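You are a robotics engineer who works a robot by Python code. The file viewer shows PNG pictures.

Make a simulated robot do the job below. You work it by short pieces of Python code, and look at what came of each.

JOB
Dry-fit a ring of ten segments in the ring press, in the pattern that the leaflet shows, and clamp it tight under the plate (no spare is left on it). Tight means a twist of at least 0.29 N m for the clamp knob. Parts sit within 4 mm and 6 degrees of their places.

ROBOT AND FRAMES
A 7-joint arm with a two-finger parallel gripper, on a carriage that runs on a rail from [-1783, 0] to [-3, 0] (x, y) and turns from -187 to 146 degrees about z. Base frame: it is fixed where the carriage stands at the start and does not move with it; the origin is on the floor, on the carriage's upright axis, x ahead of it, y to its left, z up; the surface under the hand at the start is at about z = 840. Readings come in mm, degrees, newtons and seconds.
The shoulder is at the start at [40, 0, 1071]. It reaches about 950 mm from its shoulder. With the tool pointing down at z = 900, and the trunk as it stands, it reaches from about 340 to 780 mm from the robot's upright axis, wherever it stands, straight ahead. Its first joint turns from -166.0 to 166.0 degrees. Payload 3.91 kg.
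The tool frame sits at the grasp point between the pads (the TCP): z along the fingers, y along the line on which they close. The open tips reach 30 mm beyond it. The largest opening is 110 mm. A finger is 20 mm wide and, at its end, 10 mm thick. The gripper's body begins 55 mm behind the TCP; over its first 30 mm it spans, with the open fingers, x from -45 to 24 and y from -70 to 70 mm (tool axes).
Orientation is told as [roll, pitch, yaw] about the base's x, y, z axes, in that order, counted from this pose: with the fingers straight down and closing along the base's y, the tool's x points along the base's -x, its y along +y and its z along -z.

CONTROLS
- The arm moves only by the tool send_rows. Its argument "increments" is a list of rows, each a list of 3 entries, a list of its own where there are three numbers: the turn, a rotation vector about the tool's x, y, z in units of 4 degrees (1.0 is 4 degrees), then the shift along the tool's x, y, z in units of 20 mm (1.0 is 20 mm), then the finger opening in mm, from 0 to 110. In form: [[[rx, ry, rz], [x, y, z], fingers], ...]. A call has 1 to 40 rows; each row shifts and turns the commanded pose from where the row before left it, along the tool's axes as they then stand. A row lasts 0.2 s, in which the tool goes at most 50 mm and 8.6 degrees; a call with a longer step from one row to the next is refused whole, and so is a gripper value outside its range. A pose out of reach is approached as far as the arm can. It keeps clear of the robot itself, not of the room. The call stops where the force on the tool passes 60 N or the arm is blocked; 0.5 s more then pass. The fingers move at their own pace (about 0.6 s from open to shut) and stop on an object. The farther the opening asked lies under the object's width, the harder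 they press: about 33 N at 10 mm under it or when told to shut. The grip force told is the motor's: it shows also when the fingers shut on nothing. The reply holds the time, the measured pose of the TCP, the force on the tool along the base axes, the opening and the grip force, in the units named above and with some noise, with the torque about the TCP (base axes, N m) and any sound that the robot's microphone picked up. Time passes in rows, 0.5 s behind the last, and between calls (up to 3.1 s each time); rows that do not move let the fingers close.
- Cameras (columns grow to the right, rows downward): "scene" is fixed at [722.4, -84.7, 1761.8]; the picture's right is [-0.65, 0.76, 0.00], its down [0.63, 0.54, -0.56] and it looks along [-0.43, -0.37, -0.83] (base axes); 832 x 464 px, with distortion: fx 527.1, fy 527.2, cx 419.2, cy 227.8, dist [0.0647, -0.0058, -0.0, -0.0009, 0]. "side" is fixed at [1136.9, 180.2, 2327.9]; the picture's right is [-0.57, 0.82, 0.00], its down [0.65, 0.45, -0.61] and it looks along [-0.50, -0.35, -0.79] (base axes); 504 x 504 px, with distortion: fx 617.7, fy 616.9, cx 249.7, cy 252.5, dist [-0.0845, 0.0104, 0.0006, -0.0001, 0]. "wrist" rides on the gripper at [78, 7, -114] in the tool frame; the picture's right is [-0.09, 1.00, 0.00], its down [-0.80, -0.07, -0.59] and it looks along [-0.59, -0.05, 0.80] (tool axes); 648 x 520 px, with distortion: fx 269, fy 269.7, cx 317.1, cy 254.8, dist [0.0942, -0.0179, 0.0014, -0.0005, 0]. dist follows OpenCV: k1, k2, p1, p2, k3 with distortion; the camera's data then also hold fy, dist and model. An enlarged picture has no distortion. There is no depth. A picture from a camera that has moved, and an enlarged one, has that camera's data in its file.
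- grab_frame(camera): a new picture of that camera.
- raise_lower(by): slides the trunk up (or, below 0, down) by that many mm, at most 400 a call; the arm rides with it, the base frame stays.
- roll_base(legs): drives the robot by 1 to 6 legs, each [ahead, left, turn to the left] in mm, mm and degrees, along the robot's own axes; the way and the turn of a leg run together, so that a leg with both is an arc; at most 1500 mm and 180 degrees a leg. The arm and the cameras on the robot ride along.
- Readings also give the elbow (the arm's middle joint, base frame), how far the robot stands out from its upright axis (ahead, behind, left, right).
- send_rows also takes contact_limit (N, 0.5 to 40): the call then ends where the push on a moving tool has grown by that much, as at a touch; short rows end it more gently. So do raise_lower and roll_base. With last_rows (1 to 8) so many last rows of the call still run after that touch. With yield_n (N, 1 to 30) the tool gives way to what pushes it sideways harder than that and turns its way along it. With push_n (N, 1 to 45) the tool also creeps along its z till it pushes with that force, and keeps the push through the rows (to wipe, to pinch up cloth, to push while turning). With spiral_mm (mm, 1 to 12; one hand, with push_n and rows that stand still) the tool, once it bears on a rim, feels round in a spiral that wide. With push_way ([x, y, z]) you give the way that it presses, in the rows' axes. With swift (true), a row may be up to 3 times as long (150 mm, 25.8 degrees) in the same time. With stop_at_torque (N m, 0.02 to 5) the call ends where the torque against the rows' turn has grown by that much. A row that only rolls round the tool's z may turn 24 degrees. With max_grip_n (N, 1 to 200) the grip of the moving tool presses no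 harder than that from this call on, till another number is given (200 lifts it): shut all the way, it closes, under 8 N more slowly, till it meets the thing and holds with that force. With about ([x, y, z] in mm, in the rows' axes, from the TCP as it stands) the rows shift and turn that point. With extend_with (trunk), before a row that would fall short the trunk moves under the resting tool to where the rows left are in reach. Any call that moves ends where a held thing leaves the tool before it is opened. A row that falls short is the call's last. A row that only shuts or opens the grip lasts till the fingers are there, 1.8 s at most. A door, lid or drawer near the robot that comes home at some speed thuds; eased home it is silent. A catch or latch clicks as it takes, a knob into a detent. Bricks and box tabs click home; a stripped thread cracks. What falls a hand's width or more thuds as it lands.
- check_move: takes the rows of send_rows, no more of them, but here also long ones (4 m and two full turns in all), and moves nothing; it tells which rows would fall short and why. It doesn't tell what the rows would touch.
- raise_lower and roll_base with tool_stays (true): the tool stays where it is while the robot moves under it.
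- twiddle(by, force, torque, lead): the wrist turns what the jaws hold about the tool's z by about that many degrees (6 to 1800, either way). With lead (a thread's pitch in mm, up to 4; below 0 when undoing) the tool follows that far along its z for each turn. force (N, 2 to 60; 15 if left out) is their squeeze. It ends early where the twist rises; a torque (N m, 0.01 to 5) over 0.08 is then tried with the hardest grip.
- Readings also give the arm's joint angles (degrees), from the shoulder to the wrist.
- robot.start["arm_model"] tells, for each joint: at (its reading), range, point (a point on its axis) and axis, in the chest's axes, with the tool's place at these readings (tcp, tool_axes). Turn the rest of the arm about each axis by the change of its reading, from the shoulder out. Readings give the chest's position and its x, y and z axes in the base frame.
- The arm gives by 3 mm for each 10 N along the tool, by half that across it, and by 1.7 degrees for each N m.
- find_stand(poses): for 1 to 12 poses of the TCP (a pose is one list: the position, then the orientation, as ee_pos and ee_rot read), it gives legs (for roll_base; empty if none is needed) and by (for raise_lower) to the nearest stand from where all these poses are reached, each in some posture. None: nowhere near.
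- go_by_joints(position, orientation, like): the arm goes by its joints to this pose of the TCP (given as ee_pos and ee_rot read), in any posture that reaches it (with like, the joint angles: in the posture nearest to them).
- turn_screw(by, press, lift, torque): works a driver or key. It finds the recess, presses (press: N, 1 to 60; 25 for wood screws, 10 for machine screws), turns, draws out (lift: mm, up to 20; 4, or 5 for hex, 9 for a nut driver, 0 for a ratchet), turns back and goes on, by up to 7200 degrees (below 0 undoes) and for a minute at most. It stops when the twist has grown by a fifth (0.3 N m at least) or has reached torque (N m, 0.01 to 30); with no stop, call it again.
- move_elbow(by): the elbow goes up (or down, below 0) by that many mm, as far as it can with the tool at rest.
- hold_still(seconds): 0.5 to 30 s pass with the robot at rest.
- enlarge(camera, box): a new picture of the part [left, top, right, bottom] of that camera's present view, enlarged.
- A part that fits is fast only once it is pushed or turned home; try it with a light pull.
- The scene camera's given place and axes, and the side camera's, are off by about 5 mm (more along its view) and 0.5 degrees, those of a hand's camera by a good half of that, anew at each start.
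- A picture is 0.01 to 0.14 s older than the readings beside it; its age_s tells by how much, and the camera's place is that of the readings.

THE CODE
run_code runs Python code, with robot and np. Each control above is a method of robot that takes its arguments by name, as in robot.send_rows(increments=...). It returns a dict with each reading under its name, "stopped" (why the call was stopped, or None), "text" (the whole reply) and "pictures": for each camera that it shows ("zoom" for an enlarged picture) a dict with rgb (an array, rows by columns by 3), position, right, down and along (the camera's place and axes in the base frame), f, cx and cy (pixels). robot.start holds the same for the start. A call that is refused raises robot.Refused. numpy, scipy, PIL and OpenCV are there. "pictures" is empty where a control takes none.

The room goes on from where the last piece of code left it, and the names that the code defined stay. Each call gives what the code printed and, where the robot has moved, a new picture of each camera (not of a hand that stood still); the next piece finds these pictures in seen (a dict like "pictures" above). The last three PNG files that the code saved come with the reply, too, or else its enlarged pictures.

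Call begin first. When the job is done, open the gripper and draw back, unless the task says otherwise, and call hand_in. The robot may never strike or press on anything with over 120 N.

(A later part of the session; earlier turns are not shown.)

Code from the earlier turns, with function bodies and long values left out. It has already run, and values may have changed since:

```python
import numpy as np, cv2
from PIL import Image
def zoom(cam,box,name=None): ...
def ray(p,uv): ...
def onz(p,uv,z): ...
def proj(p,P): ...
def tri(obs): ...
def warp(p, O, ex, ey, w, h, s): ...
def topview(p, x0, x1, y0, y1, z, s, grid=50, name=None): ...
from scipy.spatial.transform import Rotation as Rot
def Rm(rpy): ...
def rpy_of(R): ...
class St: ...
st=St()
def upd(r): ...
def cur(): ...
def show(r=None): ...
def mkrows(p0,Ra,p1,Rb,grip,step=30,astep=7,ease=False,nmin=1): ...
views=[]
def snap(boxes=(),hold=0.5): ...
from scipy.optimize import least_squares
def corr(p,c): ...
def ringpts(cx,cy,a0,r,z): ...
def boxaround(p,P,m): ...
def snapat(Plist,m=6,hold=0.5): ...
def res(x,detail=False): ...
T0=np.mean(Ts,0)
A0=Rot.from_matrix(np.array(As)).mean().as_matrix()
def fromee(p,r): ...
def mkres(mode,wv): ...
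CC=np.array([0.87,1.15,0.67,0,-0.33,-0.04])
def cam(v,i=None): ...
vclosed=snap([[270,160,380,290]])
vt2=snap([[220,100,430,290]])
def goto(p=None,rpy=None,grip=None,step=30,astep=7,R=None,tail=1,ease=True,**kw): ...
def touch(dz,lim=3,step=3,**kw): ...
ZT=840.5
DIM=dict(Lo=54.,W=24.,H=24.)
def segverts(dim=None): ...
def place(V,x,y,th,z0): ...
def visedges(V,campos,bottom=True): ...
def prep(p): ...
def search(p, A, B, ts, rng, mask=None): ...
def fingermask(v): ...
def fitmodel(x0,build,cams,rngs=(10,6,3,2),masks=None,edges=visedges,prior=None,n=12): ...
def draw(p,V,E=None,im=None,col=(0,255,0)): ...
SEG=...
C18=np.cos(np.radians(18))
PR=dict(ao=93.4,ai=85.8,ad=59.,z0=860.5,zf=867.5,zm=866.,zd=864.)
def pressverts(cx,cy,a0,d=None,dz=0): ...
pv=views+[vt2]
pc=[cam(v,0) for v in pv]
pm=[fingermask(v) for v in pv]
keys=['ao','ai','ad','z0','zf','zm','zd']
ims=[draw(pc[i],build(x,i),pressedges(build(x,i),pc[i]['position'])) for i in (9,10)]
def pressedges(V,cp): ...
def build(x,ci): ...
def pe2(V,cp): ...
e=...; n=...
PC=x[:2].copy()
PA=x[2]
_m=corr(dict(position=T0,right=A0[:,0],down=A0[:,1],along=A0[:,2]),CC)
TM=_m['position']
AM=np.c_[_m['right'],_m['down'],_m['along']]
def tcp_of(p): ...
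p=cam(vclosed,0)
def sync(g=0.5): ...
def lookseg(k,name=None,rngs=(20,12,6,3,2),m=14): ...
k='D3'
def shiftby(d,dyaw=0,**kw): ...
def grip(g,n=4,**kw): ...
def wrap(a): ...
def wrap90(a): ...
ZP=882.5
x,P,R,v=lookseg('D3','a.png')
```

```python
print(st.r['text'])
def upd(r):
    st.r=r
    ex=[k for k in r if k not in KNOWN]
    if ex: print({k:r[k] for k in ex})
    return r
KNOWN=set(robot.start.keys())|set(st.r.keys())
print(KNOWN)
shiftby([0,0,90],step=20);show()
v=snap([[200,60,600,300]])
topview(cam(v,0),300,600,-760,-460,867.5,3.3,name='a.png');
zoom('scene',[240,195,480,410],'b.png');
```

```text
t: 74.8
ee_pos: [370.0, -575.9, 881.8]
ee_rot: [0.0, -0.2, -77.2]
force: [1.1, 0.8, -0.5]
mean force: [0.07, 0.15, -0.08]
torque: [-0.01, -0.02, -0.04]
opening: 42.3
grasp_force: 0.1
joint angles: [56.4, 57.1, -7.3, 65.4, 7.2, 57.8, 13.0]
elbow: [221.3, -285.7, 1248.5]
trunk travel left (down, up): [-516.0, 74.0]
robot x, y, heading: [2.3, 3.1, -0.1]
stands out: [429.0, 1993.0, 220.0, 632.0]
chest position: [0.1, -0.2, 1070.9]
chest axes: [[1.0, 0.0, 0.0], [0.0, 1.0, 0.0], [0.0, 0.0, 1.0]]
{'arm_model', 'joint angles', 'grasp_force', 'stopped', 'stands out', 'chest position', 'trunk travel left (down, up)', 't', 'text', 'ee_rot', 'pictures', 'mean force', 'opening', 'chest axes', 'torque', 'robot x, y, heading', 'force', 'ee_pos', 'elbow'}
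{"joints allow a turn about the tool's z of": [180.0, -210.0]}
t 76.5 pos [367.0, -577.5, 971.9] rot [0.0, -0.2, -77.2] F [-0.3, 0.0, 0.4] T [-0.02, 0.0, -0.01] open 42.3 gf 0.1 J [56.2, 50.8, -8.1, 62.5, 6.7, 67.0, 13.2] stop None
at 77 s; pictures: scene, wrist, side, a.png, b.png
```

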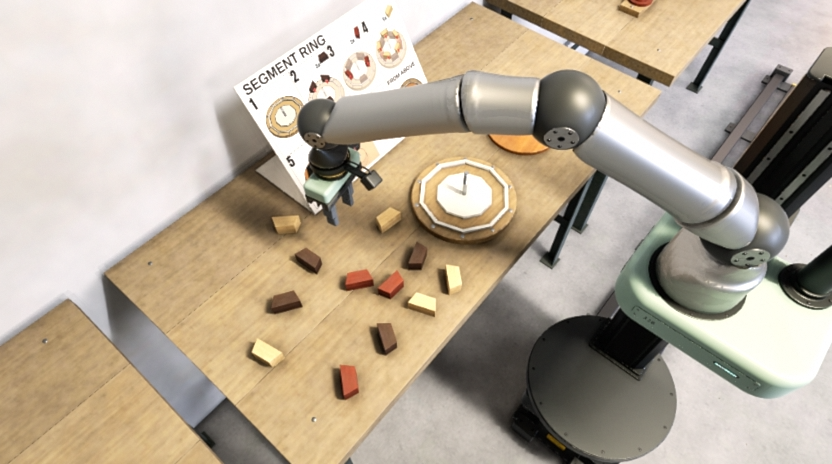

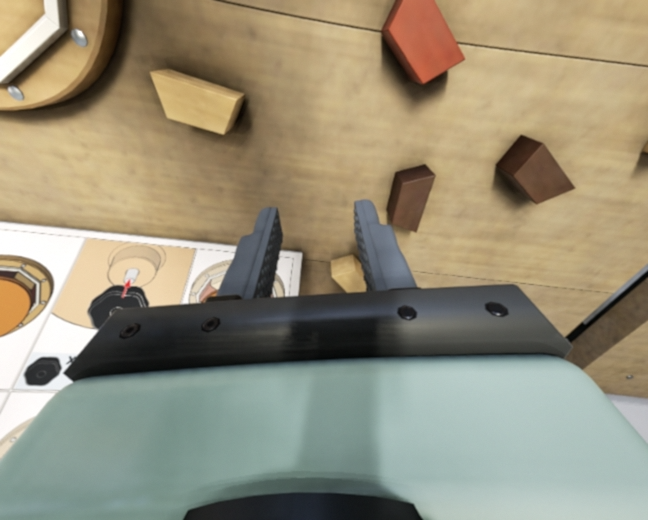

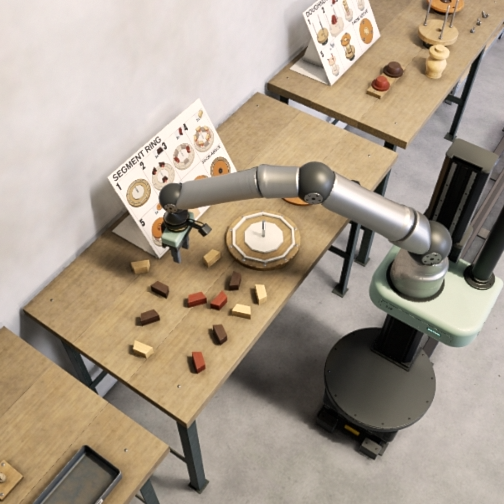

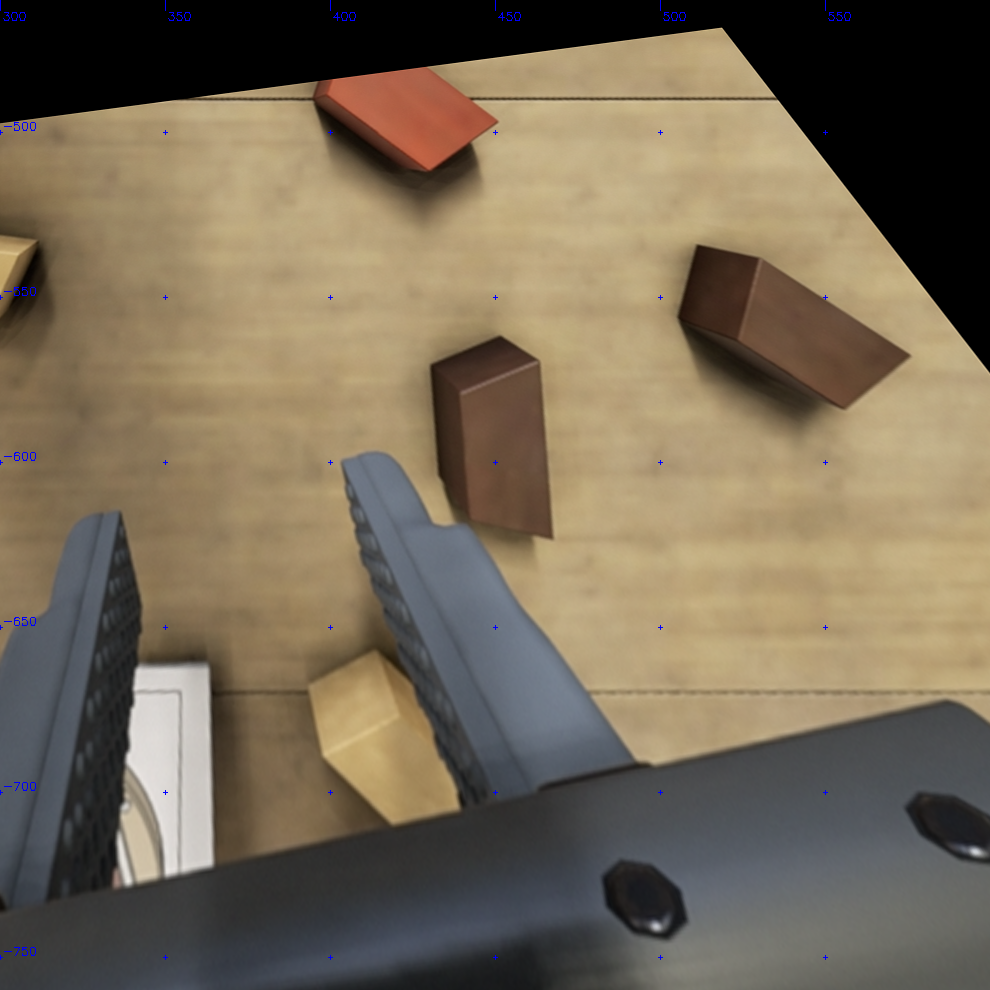

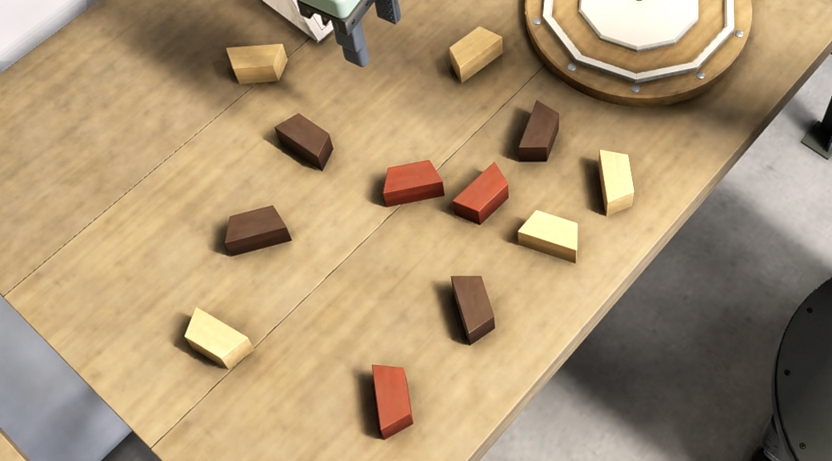

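```python
KNOWN.add("joints allow a turn about the tool's z of")
def check(p,rpy=None,R=None):
    Rb=R if R is not None else Rm(rpy)
    return robot.check_move(increments=mkrows(st.cp,st.cR,np.array(p,float),Rb,st.grip,60,20))['text']
SEG['D3']=(452,-596,4.5)
x=SEG['D3']
print(check([x[0],x[1],940],[0,0,x[2]-90]))
goto([x[0],x[1],940],[0,0,x[2]-90],grip=44);show()
x,P,R,v=lookseg('D3','a.png');SEG['D3']=tuple(x)
shiftby([x[0]-P[0],x[1]-P[1],905-P[2]],wrap90(x[2]-90-rpy_of(R)[2]),step=12);show()
x,P,R,v=lookseg('D3','b.png');SEG['D3']=tuple(x)
```

```text
every row is in reach
t 78.5 pos [452.4, -596.6, 940.5] rot [0.0, -0.2, -85.5] F [-0.5, 0.8, 0.6] T [0.03, -0.01, 0.03] open 43.4 gf 0.2 J [52.5, 67.0, -9.3, 35.8, 8.7, 77.3, 27.5] stop None
D3 [ 451.8  -597.19    4.63] err 0.59 60 tcp [ 452.  -596.4  940.1] [  0.1  -0.3 -85.6] rel(tool) [-0.79 -0.32  0.  ]
t 80.3 pos [452.4, -598.6, 904.8] rot [0.1, -0.2, -85.5] F [0.2, 0.1, 0.0] T [0.01, 0.0, 0.05] open 43.4 gf 0.0 J [52.6, 69.4, -9.2, 36.7, 8.9, 74.1, 27.2] stop None
D3 [ 451.92 -597.49    4.8 ] err 0.38 68 tcp [ 451.8 -598.   904.4] [  0.1  -0.3 -85.5] rel(tool) [ 0.52  0.16 -0.  ]
at 81 s; pictures: scene, wrist, side, a.png, b.png
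```

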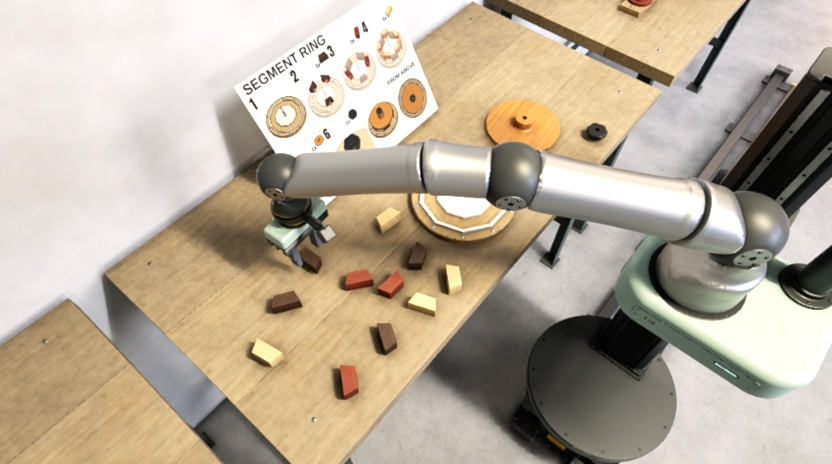

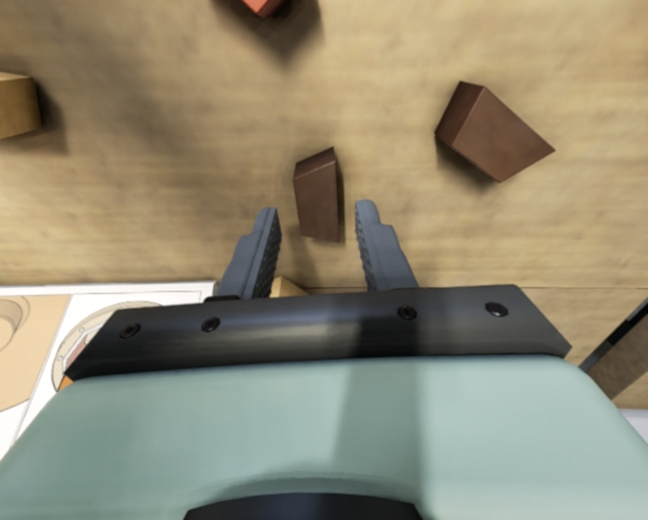

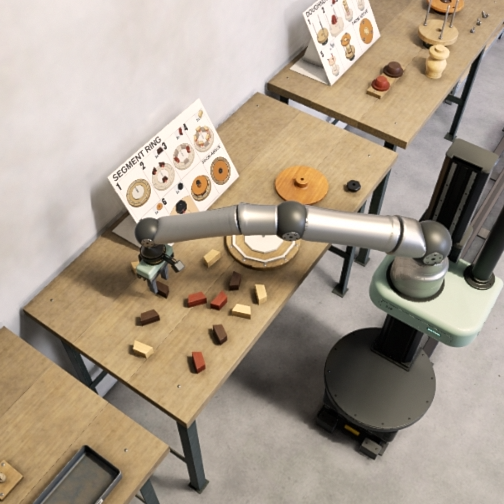

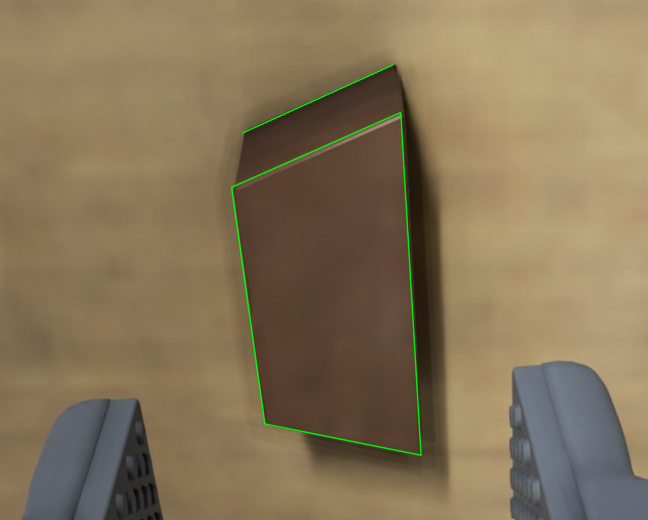

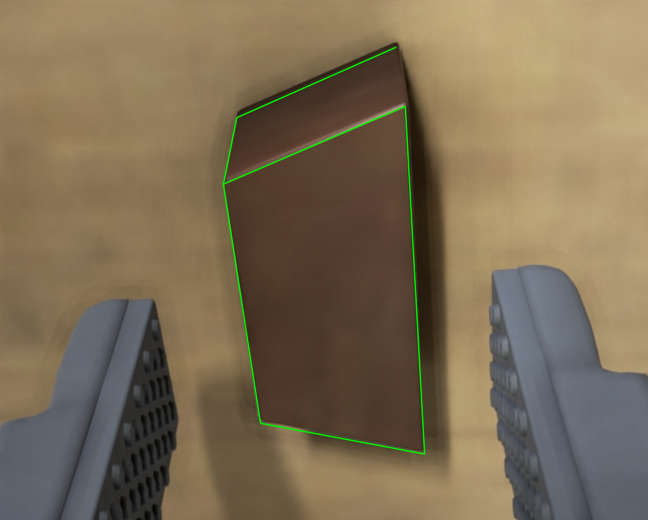

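```python
shiftby([0,0,ZP-P[2]],step=4,ease=False,contact_limit=5);show()
x,P,R,v=lookseg('D3','a.png')
grip(0,5);show()
x,P,R,v=lookseg('D3','b.png');show()
p=cam(v,0)
xx,e,n=fitmodel(np.r_[x,ZT],lambda x,ci:place(segverts(),*x),[p],(8,5,3),[fingermask(v)]);print(xx,e,n)
vg=v
shiftby([-10,14,70],step=15);show()
v2=snap([boxaround(v['p'],place(segverts(),*x,ZT),14)]);Image.fromarray(v2['z'][0]['rgb']).save('c.png')
```

```text
t 82.4 pos [452.4, -598.3, 883.6] rot [0.1, -0.2, -85.5] F [-0.2, 0.2, 0.0] T [0.02, -0.02, 0.02] open 43.4 gf 0.0 J [52.6, 70.7, -9.1, 37.4, 9.0, 72.0, 27.1] stop None
D3 [ 452.24 -597.22    4.04] err 0.78 57 tcp [ 451.9 -598.3  882.7] [  0.1  -0.2 -85.5] rel(tool) [ 1.07  0.45 -0.  ]
t 84.3 pos [452.7, -598.3, 883.8] rot [-0.1, 0.0, -85.4] F [1.2, 0.0, 1.0] T [0.0, -0.01, 0.0] open 23.7 gf 33.0 J [52.7, 71.4, -9.1, 36.1, 8.9, 73.1, 27.2] stop None
D3 [ 451.98 -597.71    2.51] err 0.33 35 tcp [ 452.8 -598.7  883.7] [ -0.1   0.  -85.4] rel(tool) [ 1.02 -0.75  0.  ]
t 84.8 pos [452.7, -598.3, 883.9] rot [-0.1, 0.0, -85.4] F [0.1, -0.5, -0.3] T [0.01, 0.0, 0.0] open 23.7 gf 33.1 J [52.7, 71.4, -9.1, 36.1, 8.9, 73.1, 27.2] stop None
[ 452.71454016 -596.654136      4.37637467  842.90536508] 0.303992907111503 41
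t 86.6 pos [440.4, -582.3, 953.1] rot [-0.2, 0.1, -85.4] F [0.0, 0.3, 0.3] T [0.01, -0.01, 0.03] open 23.7 gf 32.9 J [51.8, 61.4, -9.5, 45.0, 8.6, 74.2, 26.6] stop None
at 87 s; pictures: scene, wrist, side, a.png, b.png, c.png
```

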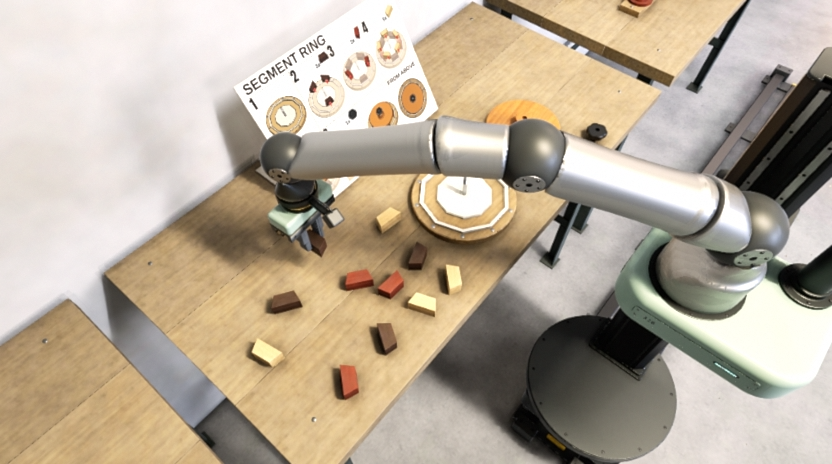

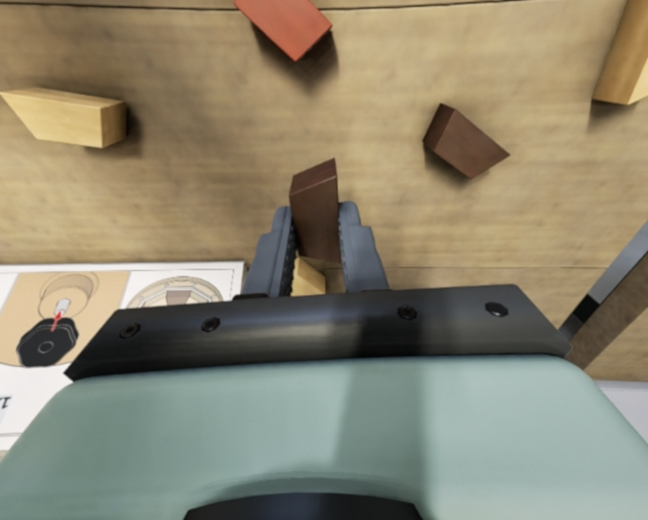

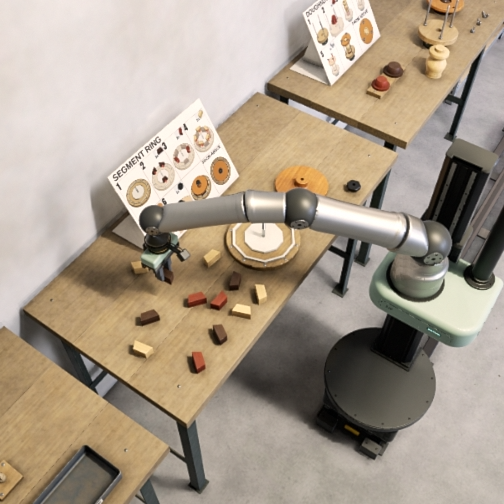

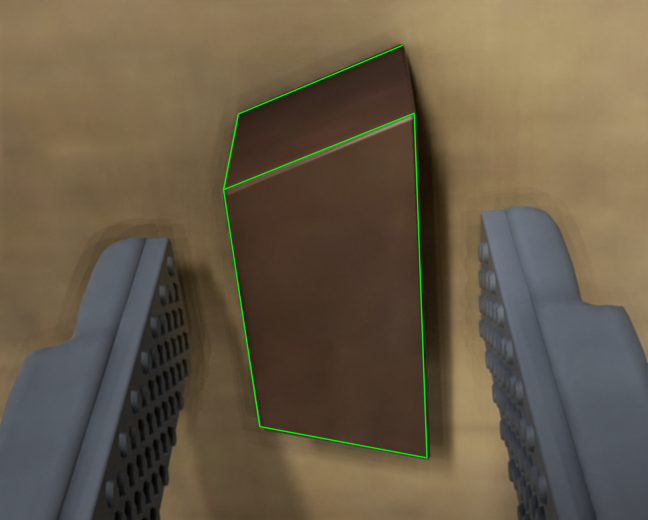

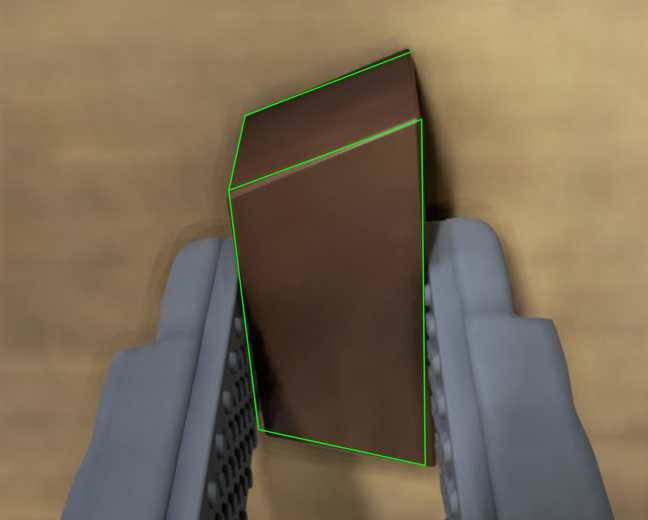

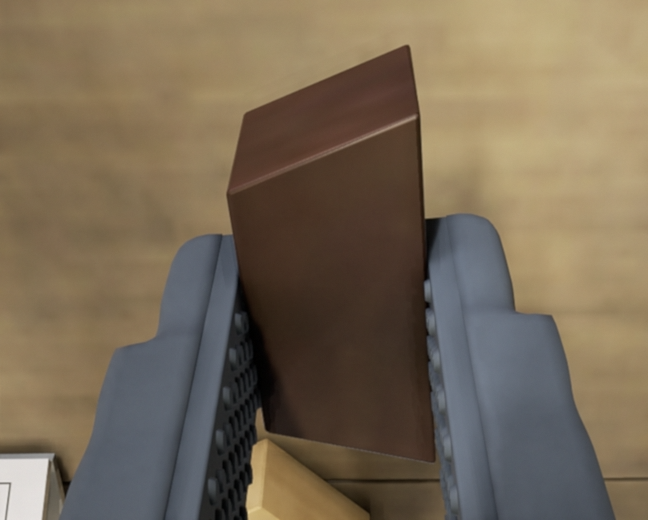

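```python
RS=(PR['ai']+PR['ad'])/2; Z0=861.5
placed={}
def slotang(k): return 90+36*k
def slotpos(k,dr=0,c=None,a0=None):
    c=PC if c is None else c; a=np.radians(slotang(k)+(PA if a0 is None else a0))
    return np.array(c[:2])+(RS+dr)*np.array([np.cos(a),np.sin(a)])
def hullmask(p,Vs,base=None,m=3):
    hs=[cv2.convexHull(proj(p,V).astype(np.float32)) for V in Vs]
    def f(p_,q,X):
        for h in hs:
            if cv2.pointPolygonTest(h,(float(q[0]),float(q[1])),True)>-m: return True
        return base(p_,q,X) if base else False
    return f
def postV(c=None):
    c=PC if c is None else c
    return np.r_[ringpts(c[0],c[1],0,6,866),ringpts(c[0],c[1],0,6,940)]
def heldV(h,P,R):
    # h: x,y,z of the bottom centre in the tool frame, yaw of the outward normal in the tool frame, tilt about tool y
    V=segverts()*[1,1,-1]; V=V[[1,0,3,2,5,4,7,6]]
    V=V@Rot.from_euler('z',h[3],degrees=True).as_matrix().T
    if len(h)>4: V=V@Rot.from_euler('y',h[4],degrees=True).as_matrix().T
    return (V+h[:3])@R.T+P
def fitheld(v,i,h0,name=None,rngs=(16,10,6,3,2)):
    p=cam(v,i);P,R=tcp_of(p);h0=np.array(h0,float)
    h,e,n=fitmodel(h0,lambda x,ci:heldV(x,P,R),[p],rngs,[fingermask(v)],prior=lambda x:np.r_[(x[2]-h0[2])*2,(x[3]-round(h0[3]/90)*90)*6,(x[4]-h0[4])*3,(x[1]-h0[1])*1])
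    if name: Image.fromarray(draw(p,heldV(h,P,R))).save(name)
    return h,e,n
def fitpress(v,i,occl,rngs=(10,6,3,2)):
    p=cam(v,i)
    Vs=list(occl)+[postV()]+[place(segverts(),*slotpos(k),slotang(k),Z0) for k in placed]
    mk=hullmask(p,Vs,fingermask(v),5)
    x,e,n=fitmodel([PC[0],PC[1],PA,0],lambda x,ci:pressverts(x[0],x[1],x[2],dz=x[3]),[p],rngs,[mk],edges=pe2,n=9,prior=lambda x:x[3:]/1)
    return x,e,n
HB=[260,140,385,280]
def align(k,name='a.png',dr=0,refit=True):
    v=snap([HB,[150,40,490,300]])
    if refit: st.h,e1,n1=fitheld(v,0,st.h0)
    else: e1=n1=0
    p=cam(v,1);P,R=tcp_of(p);V=heldV(st.h,P,R)
    x,e,n=fitpress(v,1,[V])
    c=V[:4].mean(0);o=V[:2].mean(0)-V[2:4].mean(0);th=np.degrees(np.arctan2(o[1],o[0]))
    d=slotpos(k,dr,x[:2],x[2])-c[:2];dth=wrap(slotang(k)+x[2]-th);a=np.radians(slotang(k))
    hgt=c[2]-(Z0+x[3])
    print('held',np.round(st.h,2),round(e1,2),n1,'| press',np.round(x,2),round(e,2),n,'| need rad %.2f tan %.2f yaw %.2f, height %.1f'%(d@[np.cos(a),np.sin(a)],d@[-np.sin(a),np.cos(a)],dth,hgt),'tilt',np.round(rpy_of(R)[:2],2))
    if name:
        Vp=pressverts(x[0],x[1],x[2],dz=x[3]);im=draw(p,Vp,pe2(Vp,p['position']),col=(0,0,255));draw(p,V,im=im)
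        p0=cam(v,0);im0=draw(p0,V)
        Image.fromarray(np.hstack([im,im0])).save(name)
    st.v=v;st.px=x
    return d,dth,hgt
st.h0=np.array([0,0,41.7,90,0.])
h,e,n=fitheld(v2,0,st.h0,'b.png');print(h,e,n)
goto([440,-580,990]);
s=slotpos(0)
goto([s[0]+60,s[1],990],[0,0,0]);sync()
goto([s[0],s[1],925],[0,0,0],step=20);show()
d,dth,hgt=align(0)
```

```text
[ 1.90596146 -0.05095016 41.56995588 89.95653478  1.5955099 ] 0.16465874806337905 41
t 93.4 pos [127.3, -383.7, 925.6] rot [-0.1, -0.2, 0.0] F [-0.5, 1.2, -0.9] T [0.01, -0.01, -0.02] open 23.7 gf 33.4 J [81.5, 20.6, 4.8, 127.1, -3.1, 32.2, -74.4] stop None
held [ 2.72  0.06 43.7  89.88  3.26] 0.27 34 | press [ 127.67 -457.3     0.06    0.07] 0.07 44 | need rad -0.99 tan -3.00 yaw 0.01, height 19.7 tilt [-0.15 -0.09]
at 94 s; pictures: scene, wrist, side, b.png, a.png
```

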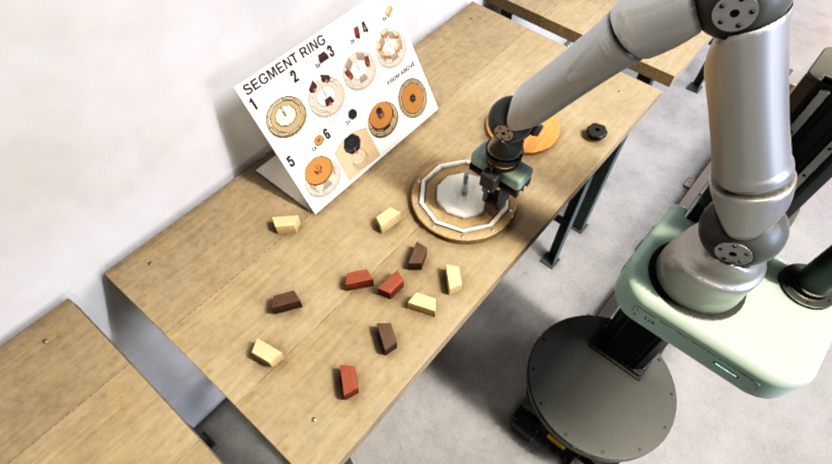

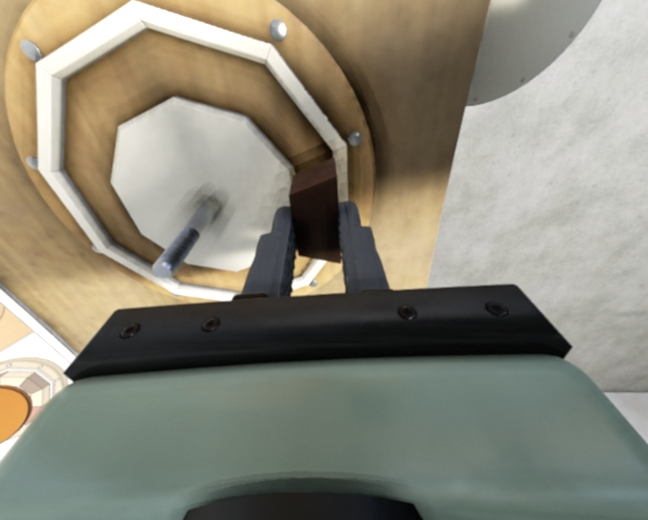

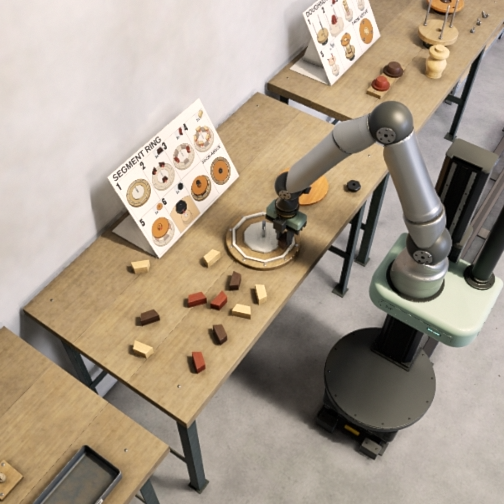

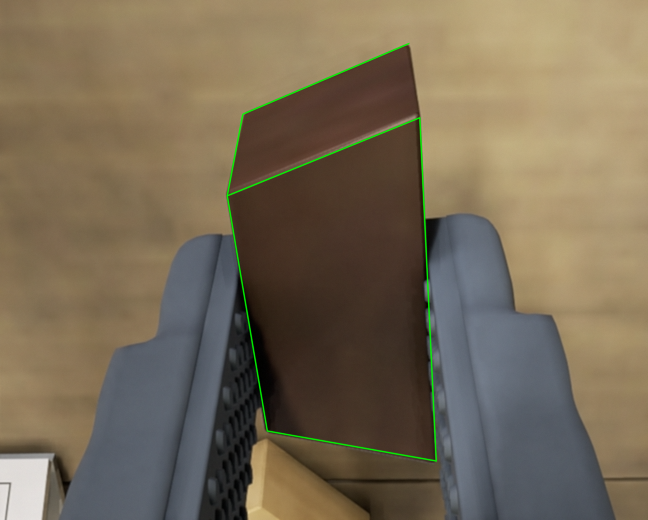

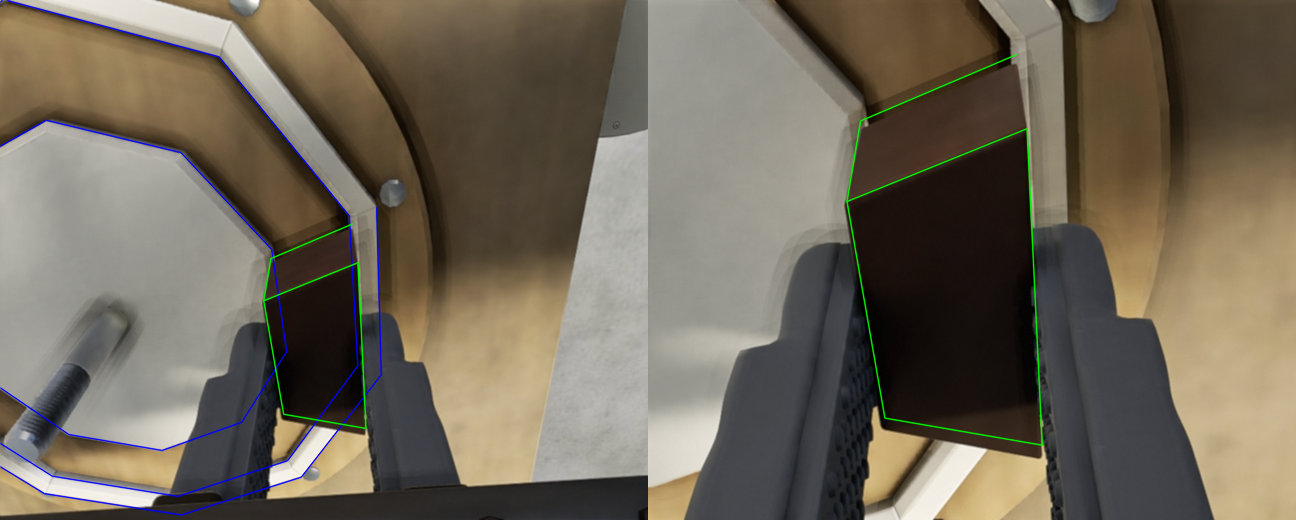

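```python
p=cam(v2,0);P,R=tcp_of(p)
def hv(x,ci):
    old=dict(DIM);DIM.update(Lo=x[4],W=x[5],H=x[6]);V=heldV(np.r_[x[:4],0],P,R);DIM.update(old);return V
for zz in (41,42,43):
    x,e,n=fitmodel([1,0,zz,90,54.7,25,27],hv,[p],(8,5,3),[fingermask(v2)],prior=lambda x:np.r_[(x[2]-zz)*30,(x[3]-90)*3])
    print(np.round(x,2),e,n)
im=draw(p,hv(x,0));Image.fromarray(im).resize((1296,1040),Image.LANCZOS).save('a.png')
```

```text
[-9308.3      6.26    41.      89.98 18678.92    30.65    29.09] 0.099269934607781 36
[-327.38   13.91   42.     89.97  730.52   52.45   29.3 ] 0.1031113758679254 36
[-130.71   14.86   43.     89.97  338.     54.8    29.49] 0.10118983181719443 36
at 94 s; pictures: a.png
```

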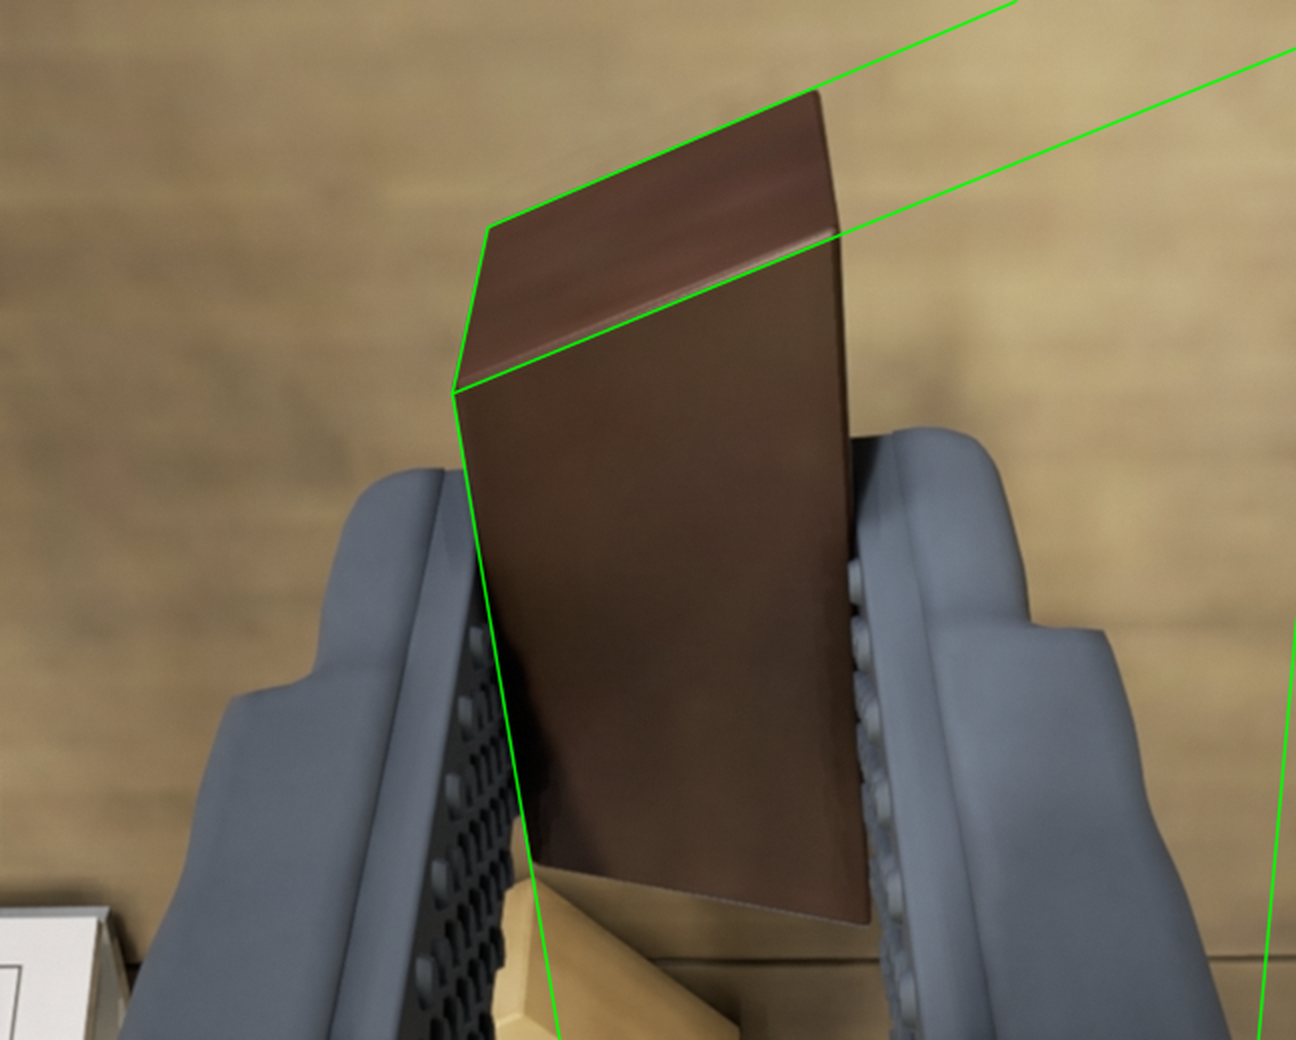

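```python
pts=(np.array([(488,228),(820,89),(453,389),(838,228),(532,862),(869,925)])+.5)/2-.5
uv=proj(p,heldV([1,0,42,90,0],P,R));idx=[np.argmin(((uv-q)**2).sum(1)) for q in pts];print(idx)
for zz in (40,41,42,43):
    s=least_squares(lambda x:np.r_[(proj(p,hv(x,0))[idx]-pts).ravel(),(x[2]-zz)*30],[1,0,zz,90,54.7,25,27]);print(np.round(s.x,2),np.round(s.fun,1))
s=least_squares(lambda x:(proj(p,heldV(x,P,R))[idx]-pts).ravel(),[1,0,42,90,0]);print(np.round(s.x,2),np.round(s.fun,1))
```

```text
[np.int64(2), np.int64(1), np.int64(6), np.int64(5), np.int64(7), np.int64(4)]
[ 2.64  0.01 40.   90.14 53.49 24.63 27.66] [-0.2  0.3 -1.2 -0.2  0.4 -1.2  0.6  1.  -0.6  0.   0.9  0.  -0. ]
[ 2.16 -0.04 41.   90.14 53.84 24.79 27.84] [-0.2  0.3 -1.2 -0.2  0.4 -1.2  0.6  1.  -0.6  0.   0.9  0.   0. ]
[ 1.68 -0.09 42.   90.14 54.18 24.95 28.02] [-0.2  0.3 -1.2 -0.2  0.4 -1.2  0.6  1.  -0.6  0.   0.9  0.  -0. ]
[ 1.2  -0.14 43.   90.14 54.53 25.11 28.2 ] [-0.2  0.3 -1.2 -0.2  0.4 -1.2  0.6  1.  -0.6  0.   0.9  0.   0. ]
[ 1.69 -0.11 41.45 90.17  0.69] [-1.1  0.5 -0.8 -0.2  0.4 -1.4  0.8  1.1 -0.2  0.2  0.7 -0.2]
at 94 s; pictures: none, as the robot has not moved
```

```python
DIM.update(Lo=54.6,W=25.,H=28.)
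def fingermask(v):
    R=Rm(v['r']['ee_rot']);P=np.array(v['r']['ee_pos']);o=v['r']['opening']/2
    boxes=[]
    for sg in(1,-1):
        for (xa,y1,z0,z1) in [(12,12,5,31.5),(14,19,-60,10)]:
            ys=sorted([sg*(o-1.2),sg*(o+y1)]);boxes.append((np.array([-xa,ys[0],z0]),np.array([xa,ys[1],z1])))
    boxes.append((np.array([-45,-72,-100]),np.array([25,72,-54])))
    def m(p,q,X):
        P,R=tcp_of(p)
        a=R.T@(p['position']-P);b=R.T@(X-P);d=b-a
        for lo,hi in boxes:
            with np.errstate(all='ignore'):
                t0=(lo-a)/d;t1=(hi-a)/d
            if max(np.minimum(t0,t1).max(),0)<min(np.maximum(t0,t1).min(),1): return True
        return False
    return m
def fitheld(v,i,h0,name=None,rngs=(14,9,6,3)):
    p=cam(v,i);P,R=tcp_of(p);h0=np.array(h0,float)
    h,e,n=fitmodel(h0,lambda x,ci:heldV(x,P,R),[p],rngs,[fingermask(v)],prior=lambda x:np.r_[(x[2]-h0[2])*4,(x[3]-round(h0[3]/90)*90)*10,(x[4]-h0[4])*10,(x[1]-h0[1])*3])
    if name: Image.fromarray(draw(p,heldV(h,P,R))).save(name)
    return h,e,n
st.h,e,n=fitheld(v2,0,[1,0,42,90,0],'b.png');print(st.h,e,n)
def align(k,name='a.png',dr=0,verbose=True):
    inner=-1 if st.h[3]>0 else 1
    v=snap([HB,[130,20,400,300] if inner<0 else [240,20,510,300]])
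    p=cam(v,1);P,R=tcp_of(p);V=heldV(st.h,P,R)
    x,e,n=fitpress(v,1,[V])
    c=V[:4].mean(0);o=V[:2].mean(0)-V[2:4].mean(0);th=np.degrees(np.arctan2(o[1],o[0]))
    d=slotpos(k,dr,x[:2],x[2])-c[:2];dth=wrap(slotang(k)+x[2]-th);a=np.radians(slotang(k))
    hgt=c[2]-(Z0+x[3])
    print('press',np.round(x,2),round(e,2),n,'| need rad %.2f tan %.2f yaw %.2f, height %.1f'%(d@[np.cos(a),np.sin(a)],d@[-np.sin(a),np.cos(a)],dth,hgt),'tilt',np.round(rpy_of(R)[:2],2),'F',st.r.get('mean force'))
    if name:
        Vp=pressverts(x[0],x[1],x[2],dz=x[3]);im=draw(p,Vp,pe2(Vp,p['position']),col=(0,0,255));draw(p,V,im=im)
        p0=cam(v,0)
        Image.fromarray(np.hstack([im,p0['rgb']])).save(name)
    st.v=v;st.px=x
    return d,dth,hgt
d,dth,hgt=align(0,None)
shiftby([d[0],d[1],9-hgt],dth,step=6)
d,dth,hgt=align(0)
```

```text
[ 1.62561817 -0.07662287 42.32048335 89.98449947  0.8831031 ] 0.15535855113645008 53
press [ 127.78 -457.24    0.12    0.05] 0.2 107 | need rad -0.80 tan -1.94 yaw 0.17, height 21.1 tilt [-0.14 -0.09] F [0.08, -0.11, -0.4]
press [ 127.33 -458.28    0.07    0.21] 0.32 99 | need rad 0.69 tan -0.38 yaw 0.13, height 9.9 tilt [-0.13 -0.16] F [-0.54, 0.47, -0.3]
at 96 s; pictures: scene, wrist, side, b.png, a.png
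```

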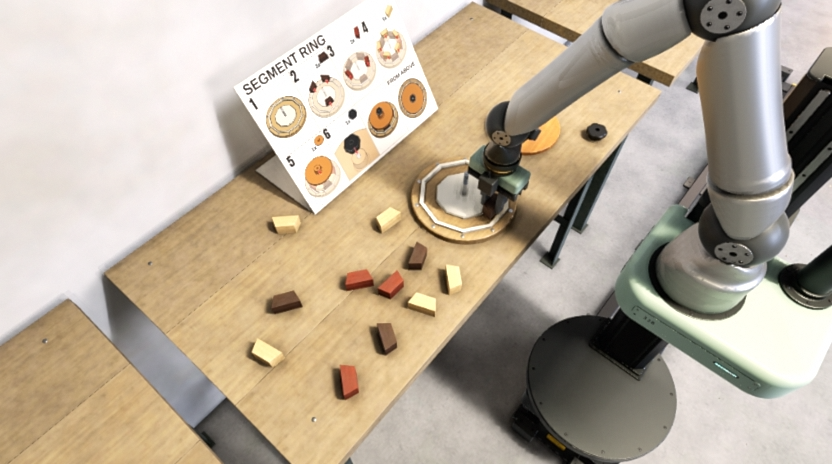

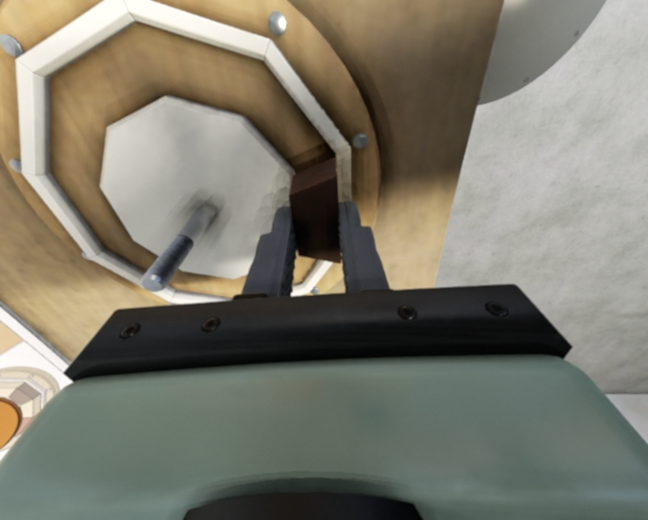

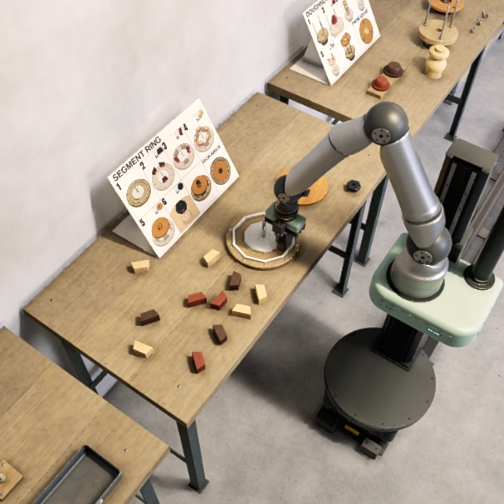

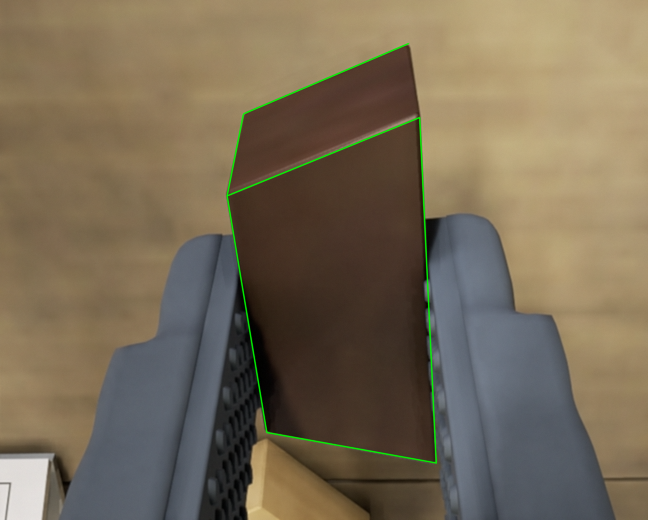

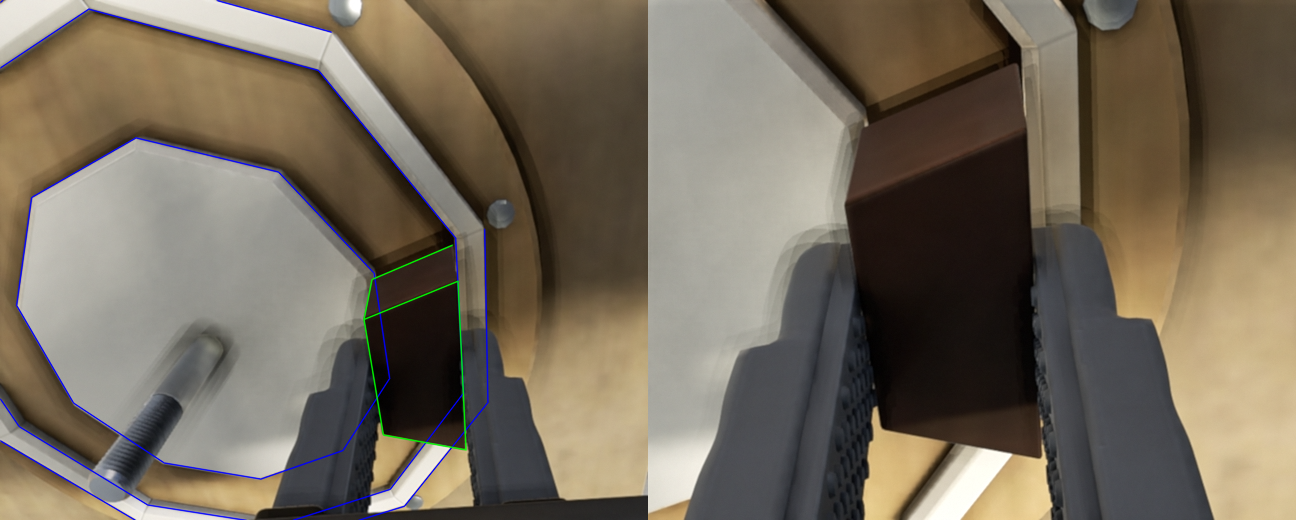

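```python
shiftby([d[0],d[1],8-hgt],dth,step=6)
d,dth,hgt=align(0,None)
r=touch(hgt+3,4,1.0);show()
d,dth,hgt=align(0)
```

```text
press [ 126.7  -457.12    0.05    0.24] 0.39 98 | need rad 0.73 tan -0.44 yaw 0.13, height 6.6 tilt [-0.08 -0.16] F [0.15, 0.07, -0.13]
t 99.4 pos [129.4, -384.9, 903.9] rot [-0.2, -0.2, 0.0] F [-0.4, -0.8, -1.0] T [0.03, 0.04, -0.01] open 23.7 gf 33.4 J [80.8, 23.8, 4.4, 127.3, -3.5, 28.8, -73.6] stop None
press [ 127.23 -457.72    0.09    0.58] 0.43 78 | need rad -0.24 tan 0.41 yaw 0.10, height -1.7 tilt [-0.12 -0.08] F [-0.15, -0.17, -0.03]
at 100 s; pictures: scene, wrist, side, a.png
```

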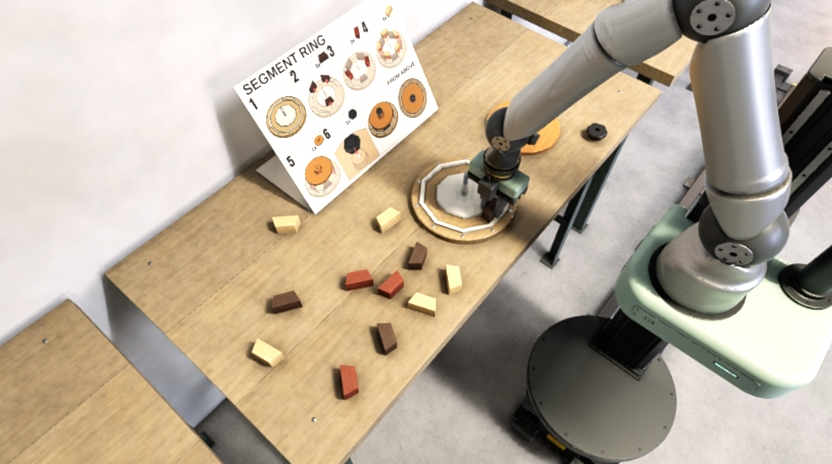

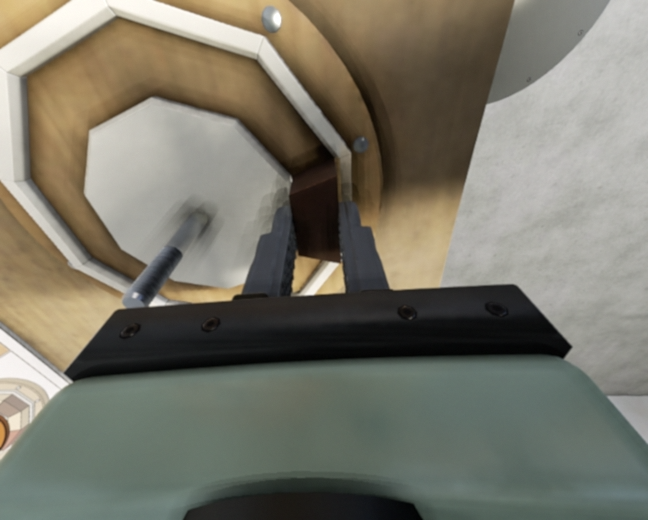

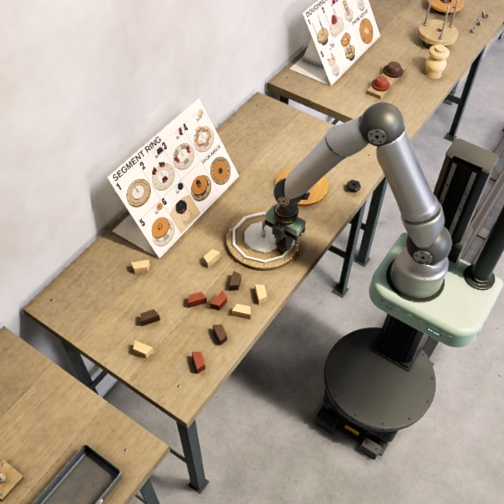

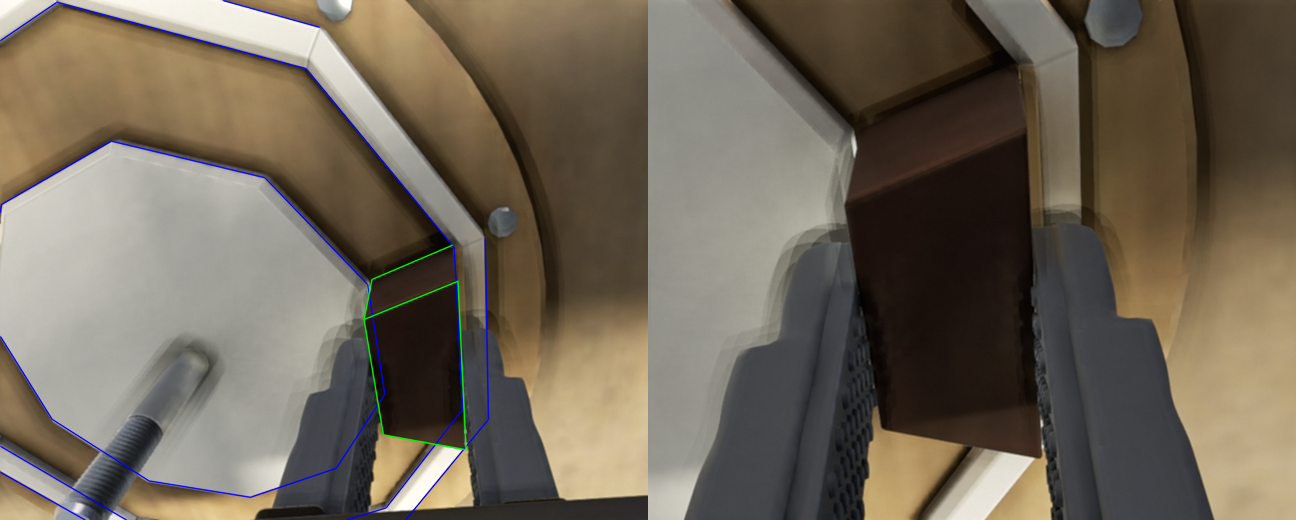

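```python
r=touch(5,3,0.6);show()
d,dth,hgt=align(0)
```

```text
{'stopped in row 3': "the force on the tool changed by as much as was asked; the commanded pose now lies on the row's line, as far along as the tool got"}
STOPPED stopped in row 3: the force on the tool changed by as much as was asked; the commanded pos
t 101.1 pos [129.0, -385.1, 901.2] rot [-0.1, -0.2, 0.0] F [-0.2, 0.2, -0.6] T [0.01, 0.03, 0.0] open 23.7 gf 33.3 J [80.8, 24.0, 4.3, 127.4, -3.6, 28.6, -73.5] stop stopped in row 3: the force on the tool changed by as much as was asked; the commanded pose now lies on the row's line, as far along as the tool got
press [ 127.44 -458.41    0.05   -0.09] 0.31 72 | need rad -0.21 tan 0.40 yaw 0.10, height -3.1 tilt [-0.19 -0.14] F [0.13, -0.1, 0.23]
at 102 s; pictures: scene, wrist, side, a.png
```

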